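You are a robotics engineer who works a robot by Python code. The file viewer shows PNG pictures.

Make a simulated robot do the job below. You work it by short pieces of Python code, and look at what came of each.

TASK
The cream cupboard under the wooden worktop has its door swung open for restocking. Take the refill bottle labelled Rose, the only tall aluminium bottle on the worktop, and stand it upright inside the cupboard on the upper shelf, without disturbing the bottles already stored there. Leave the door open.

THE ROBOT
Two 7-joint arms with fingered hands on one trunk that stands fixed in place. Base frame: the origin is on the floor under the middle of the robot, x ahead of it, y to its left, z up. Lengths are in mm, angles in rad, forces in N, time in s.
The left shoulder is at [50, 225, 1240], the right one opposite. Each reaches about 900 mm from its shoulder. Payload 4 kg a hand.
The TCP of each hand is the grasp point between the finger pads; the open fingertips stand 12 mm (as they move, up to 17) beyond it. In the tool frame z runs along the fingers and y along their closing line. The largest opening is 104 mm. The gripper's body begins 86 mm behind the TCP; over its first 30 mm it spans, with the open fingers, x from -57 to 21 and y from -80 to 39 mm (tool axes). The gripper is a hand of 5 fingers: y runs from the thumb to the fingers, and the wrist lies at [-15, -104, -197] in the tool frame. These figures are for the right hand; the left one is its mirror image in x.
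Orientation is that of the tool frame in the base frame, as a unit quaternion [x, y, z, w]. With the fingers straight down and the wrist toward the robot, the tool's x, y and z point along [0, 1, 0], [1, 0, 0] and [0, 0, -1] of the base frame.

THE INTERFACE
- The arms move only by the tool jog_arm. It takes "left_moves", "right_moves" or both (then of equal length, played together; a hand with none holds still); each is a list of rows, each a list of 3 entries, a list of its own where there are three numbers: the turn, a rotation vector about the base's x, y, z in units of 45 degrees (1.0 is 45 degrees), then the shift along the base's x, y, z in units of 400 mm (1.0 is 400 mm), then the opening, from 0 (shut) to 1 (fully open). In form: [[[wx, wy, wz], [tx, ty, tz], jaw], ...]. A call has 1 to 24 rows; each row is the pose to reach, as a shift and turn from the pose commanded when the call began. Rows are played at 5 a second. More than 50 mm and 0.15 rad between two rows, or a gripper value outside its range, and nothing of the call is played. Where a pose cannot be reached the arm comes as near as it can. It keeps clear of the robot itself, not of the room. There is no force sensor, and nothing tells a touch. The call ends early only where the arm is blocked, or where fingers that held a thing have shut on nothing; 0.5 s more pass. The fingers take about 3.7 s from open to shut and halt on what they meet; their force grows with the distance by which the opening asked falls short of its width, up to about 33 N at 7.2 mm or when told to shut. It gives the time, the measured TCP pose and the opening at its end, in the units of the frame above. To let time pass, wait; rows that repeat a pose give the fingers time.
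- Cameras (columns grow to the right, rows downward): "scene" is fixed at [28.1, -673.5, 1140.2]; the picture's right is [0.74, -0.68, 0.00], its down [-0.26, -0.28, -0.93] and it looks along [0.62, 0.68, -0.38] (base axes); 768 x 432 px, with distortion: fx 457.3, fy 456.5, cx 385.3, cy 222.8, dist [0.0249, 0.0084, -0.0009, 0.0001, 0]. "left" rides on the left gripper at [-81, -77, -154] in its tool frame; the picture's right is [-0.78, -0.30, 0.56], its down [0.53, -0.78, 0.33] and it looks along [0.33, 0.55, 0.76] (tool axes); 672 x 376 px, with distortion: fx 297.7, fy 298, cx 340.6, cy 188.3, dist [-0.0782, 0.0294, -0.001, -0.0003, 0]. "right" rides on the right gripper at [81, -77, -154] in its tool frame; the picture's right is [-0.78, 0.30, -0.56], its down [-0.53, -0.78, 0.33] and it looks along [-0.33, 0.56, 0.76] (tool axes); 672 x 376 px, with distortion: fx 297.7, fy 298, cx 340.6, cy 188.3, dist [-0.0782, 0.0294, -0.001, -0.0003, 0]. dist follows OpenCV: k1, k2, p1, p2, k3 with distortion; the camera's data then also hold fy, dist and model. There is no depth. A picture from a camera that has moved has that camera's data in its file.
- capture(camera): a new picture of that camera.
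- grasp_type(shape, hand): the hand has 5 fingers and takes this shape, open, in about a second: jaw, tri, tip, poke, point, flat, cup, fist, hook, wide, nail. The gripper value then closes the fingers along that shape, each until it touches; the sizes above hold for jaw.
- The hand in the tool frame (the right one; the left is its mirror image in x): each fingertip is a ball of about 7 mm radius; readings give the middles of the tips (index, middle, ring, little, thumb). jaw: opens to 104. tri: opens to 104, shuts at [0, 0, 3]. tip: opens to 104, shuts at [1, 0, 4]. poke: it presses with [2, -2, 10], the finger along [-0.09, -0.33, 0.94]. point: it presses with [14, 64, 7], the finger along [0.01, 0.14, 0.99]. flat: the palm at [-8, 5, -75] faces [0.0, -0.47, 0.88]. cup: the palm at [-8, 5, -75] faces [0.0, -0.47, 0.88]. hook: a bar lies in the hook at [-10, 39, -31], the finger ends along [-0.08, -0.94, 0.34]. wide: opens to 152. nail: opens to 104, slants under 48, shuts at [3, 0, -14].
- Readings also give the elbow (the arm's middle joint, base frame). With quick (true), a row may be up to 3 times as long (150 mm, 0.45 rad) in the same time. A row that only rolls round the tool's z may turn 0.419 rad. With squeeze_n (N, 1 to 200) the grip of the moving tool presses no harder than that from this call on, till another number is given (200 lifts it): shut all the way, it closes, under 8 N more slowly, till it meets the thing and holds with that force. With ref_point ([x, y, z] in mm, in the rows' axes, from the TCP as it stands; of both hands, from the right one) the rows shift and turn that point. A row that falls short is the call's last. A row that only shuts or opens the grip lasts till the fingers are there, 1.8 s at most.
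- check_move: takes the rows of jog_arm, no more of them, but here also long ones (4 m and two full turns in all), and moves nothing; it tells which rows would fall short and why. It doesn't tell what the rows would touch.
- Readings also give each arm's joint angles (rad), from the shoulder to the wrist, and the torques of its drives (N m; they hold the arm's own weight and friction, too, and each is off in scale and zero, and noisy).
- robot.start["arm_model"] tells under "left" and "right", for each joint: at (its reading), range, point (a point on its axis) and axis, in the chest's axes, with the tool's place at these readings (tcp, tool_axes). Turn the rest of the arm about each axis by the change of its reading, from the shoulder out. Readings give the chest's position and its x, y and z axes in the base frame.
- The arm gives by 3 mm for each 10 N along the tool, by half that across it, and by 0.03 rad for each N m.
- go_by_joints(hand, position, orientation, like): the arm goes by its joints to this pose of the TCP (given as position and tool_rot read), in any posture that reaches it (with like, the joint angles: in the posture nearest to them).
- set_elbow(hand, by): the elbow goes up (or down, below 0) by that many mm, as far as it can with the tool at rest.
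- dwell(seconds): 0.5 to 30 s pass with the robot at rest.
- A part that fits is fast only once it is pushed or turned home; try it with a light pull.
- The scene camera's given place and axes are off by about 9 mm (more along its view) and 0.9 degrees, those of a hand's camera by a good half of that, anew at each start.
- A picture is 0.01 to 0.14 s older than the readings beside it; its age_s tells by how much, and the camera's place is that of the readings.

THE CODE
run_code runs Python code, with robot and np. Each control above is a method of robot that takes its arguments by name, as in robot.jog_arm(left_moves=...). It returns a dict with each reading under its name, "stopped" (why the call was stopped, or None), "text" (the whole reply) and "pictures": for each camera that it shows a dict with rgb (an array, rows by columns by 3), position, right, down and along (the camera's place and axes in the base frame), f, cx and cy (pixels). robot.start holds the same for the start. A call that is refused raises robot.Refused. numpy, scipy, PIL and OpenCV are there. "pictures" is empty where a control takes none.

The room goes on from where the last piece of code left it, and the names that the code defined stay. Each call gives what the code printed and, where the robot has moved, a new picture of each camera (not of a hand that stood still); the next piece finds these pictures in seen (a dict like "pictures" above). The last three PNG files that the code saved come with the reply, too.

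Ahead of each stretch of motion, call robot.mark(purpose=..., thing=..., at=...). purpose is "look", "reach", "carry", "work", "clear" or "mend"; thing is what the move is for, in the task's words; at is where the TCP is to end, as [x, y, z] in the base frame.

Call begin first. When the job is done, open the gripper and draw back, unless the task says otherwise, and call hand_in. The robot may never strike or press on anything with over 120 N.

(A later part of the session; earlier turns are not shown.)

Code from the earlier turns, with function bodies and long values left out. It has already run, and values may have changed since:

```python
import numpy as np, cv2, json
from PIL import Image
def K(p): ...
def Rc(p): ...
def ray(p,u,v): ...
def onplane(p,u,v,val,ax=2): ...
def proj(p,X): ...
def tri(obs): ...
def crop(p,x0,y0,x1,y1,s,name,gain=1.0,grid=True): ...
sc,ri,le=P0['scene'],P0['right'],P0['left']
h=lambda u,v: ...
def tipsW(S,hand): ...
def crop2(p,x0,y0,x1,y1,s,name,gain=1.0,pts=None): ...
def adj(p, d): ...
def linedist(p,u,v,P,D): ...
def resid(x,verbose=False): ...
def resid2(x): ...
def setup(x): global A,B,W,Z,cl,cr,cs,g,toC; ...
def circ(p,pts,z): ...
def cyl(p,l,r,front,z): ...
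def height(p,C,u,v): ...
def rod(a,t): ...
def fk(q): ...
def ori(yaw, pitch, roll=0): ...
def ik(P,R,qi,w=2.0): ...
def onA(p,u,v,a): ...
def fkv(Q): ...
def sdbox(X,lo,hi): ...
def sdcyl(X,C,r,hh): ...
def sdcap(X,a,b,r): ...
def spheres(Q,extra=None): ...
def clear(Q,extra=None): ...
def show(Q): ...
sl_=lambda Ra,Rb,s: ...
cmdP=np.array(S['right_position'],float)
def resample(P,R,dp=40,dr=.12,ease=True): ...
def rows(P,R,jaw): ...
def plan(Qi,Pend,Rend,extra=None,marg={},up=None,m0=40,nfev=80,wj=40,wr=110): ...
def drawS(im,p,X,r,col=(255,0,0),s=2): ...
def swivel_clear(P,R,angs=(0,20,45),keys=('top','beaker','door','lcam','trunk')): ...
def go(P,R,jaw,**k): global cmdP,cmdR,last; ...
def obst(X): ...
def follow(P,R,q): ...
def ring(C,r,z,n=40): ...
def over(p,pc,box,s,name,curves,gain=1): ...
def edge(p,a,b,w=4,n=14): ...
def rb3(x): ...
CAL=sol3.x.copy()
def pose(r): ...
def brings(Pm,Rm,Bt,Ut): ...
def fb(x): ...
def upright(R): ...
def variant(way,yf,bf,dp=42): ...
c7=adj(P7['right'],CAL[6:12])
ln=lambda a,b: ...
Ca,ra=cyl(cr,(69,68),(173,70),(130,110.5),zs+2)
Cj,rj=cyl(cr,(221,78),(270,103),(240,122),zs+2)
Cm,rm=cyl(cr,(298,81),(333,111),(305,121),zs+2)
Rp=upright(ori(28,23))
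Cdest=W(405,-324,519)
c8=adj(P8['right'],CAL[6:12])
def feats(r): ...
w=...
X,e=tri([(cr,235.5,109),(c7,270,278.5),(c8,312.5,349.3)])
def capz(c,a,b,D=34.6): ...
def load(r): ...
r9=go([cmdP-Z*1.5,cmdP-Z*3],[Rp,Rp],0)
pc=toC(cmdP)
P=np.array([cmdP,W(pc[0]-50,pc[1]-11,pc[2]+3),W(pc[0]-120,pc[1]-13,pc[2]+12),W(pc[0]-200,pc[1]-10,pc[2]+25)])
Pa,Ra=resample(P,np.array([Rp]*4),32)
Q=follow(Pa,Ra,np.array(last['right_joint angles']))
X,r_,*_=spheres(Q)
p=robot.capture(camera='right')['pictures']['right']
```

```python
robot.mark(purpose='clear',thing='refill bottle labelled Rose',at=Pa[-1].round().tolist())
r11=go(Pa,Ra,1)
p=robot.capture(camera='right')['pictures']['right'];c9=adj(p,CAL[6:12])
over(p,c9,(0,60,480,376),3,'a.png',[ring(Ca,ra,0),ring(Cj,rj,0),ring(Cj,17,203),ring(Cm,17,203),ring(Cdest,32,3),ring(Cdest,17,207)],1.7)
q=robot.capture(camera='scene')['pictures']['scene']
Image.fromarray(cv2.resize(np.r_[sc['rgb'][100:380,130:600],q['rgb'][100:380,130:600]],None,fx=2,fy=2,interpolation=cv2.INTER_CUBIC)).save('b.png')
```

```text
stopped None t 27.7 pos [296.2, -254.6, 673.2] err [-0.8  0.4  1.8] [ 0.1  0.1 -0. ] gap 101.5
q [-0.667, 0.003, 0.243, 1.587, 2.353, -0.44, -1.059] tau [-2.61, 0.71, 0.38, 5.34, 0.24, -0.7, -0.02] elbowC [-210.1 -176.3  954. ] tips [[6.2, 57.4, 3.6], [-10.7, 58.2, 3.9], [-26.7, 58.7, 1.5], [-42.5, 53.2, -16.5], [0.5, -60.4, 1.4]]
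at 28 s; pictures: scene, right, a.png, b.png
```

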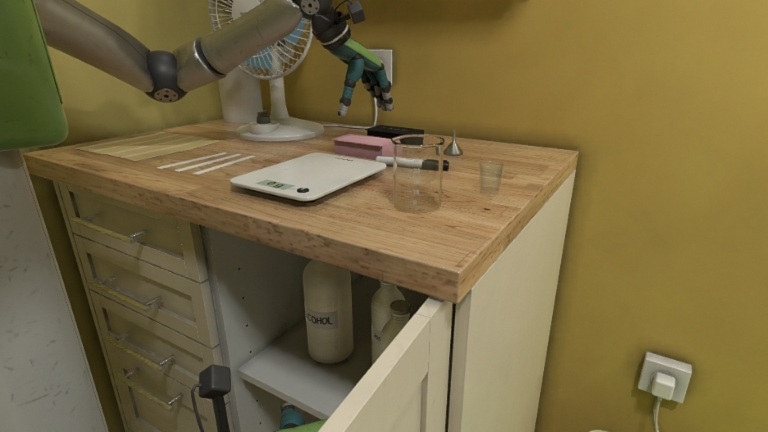

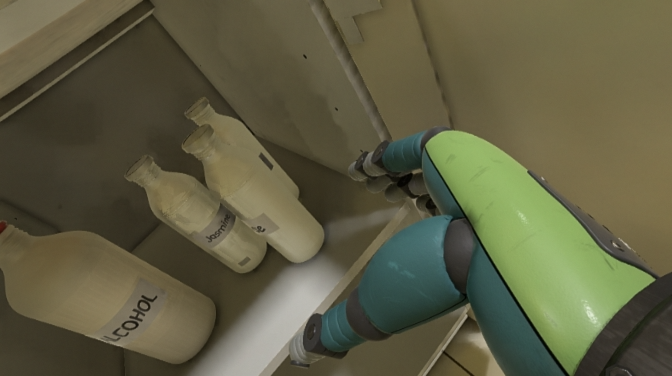

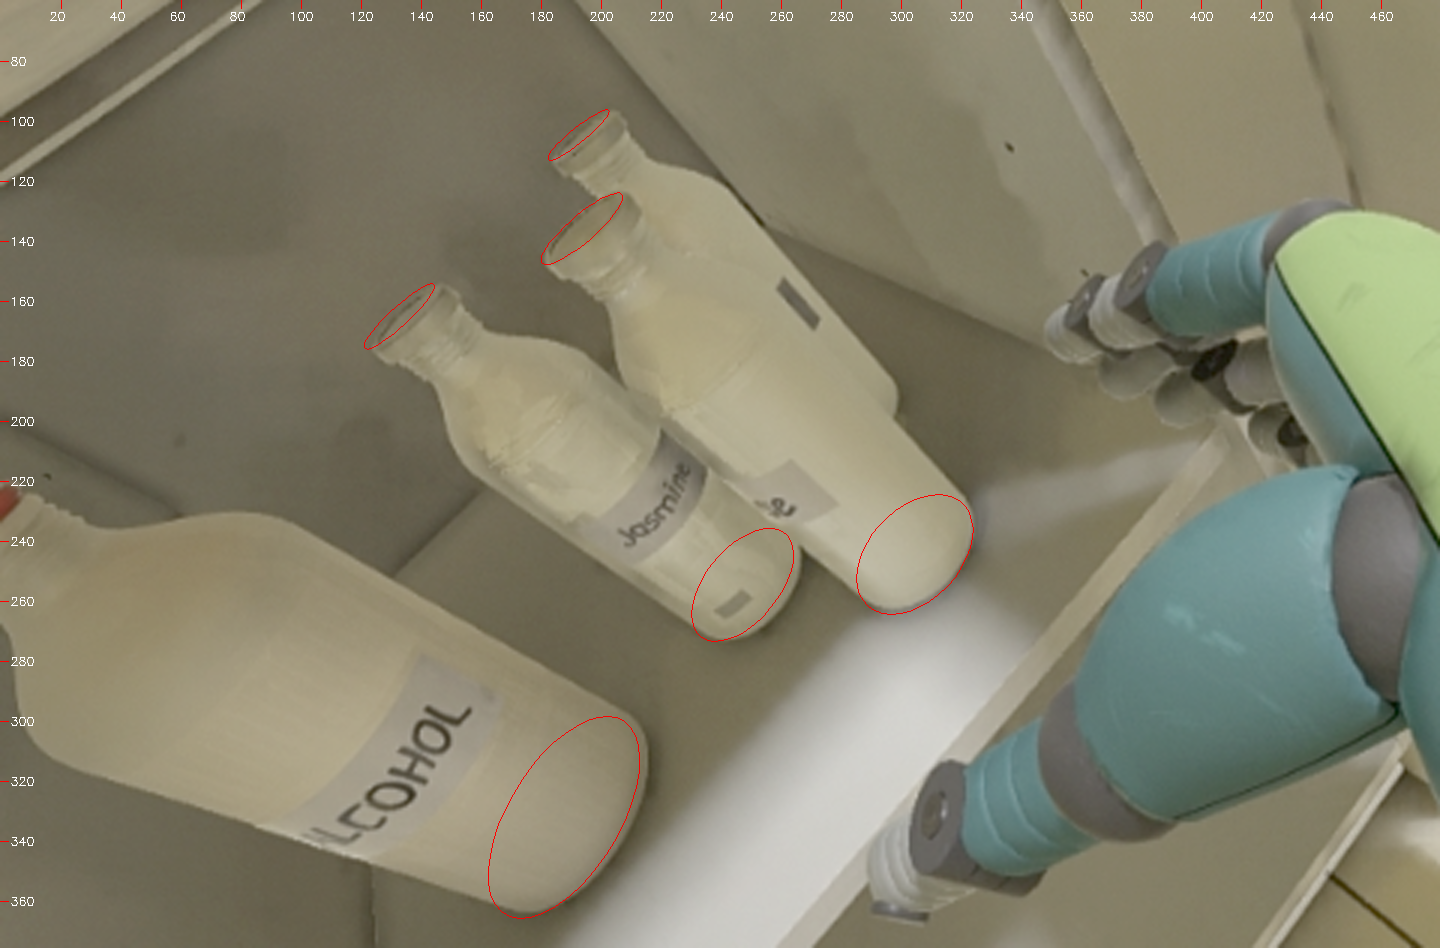

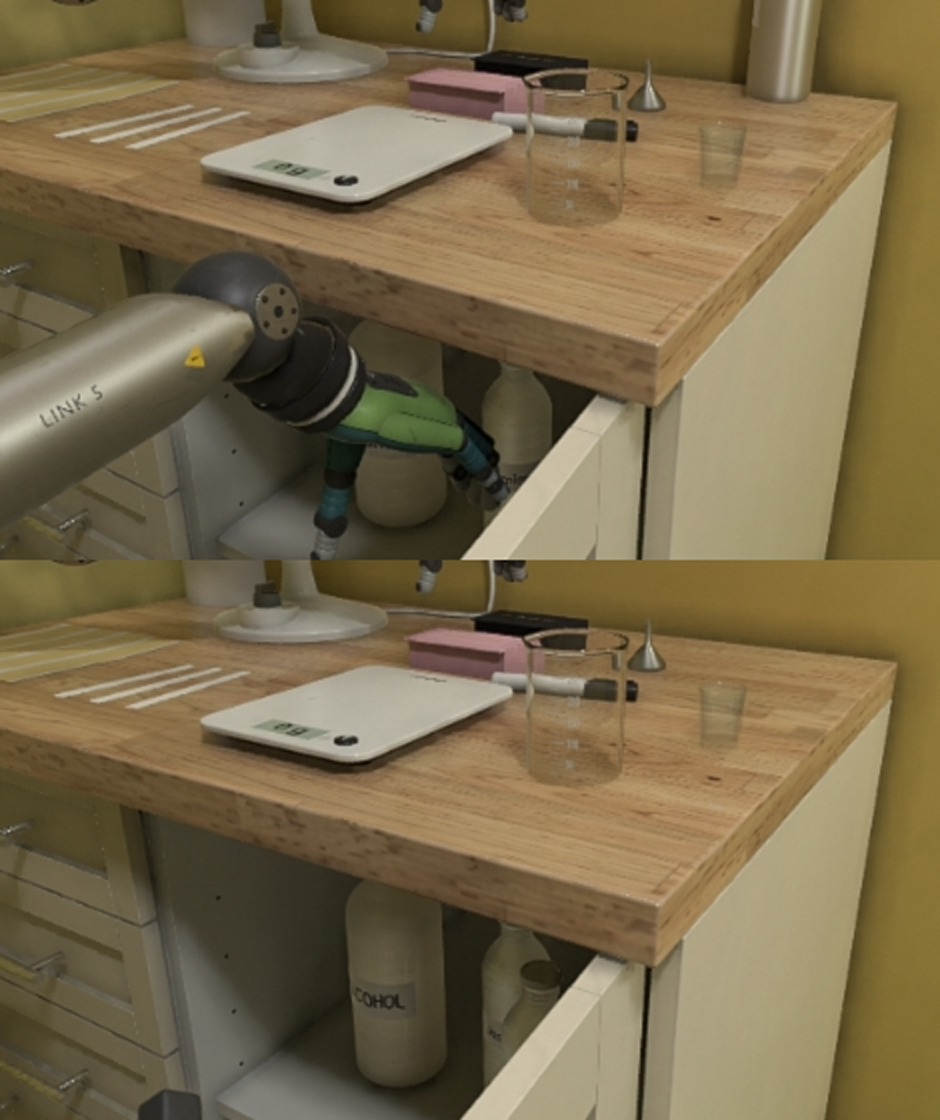

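Request:
hand_in()

```text
Handed in.
```

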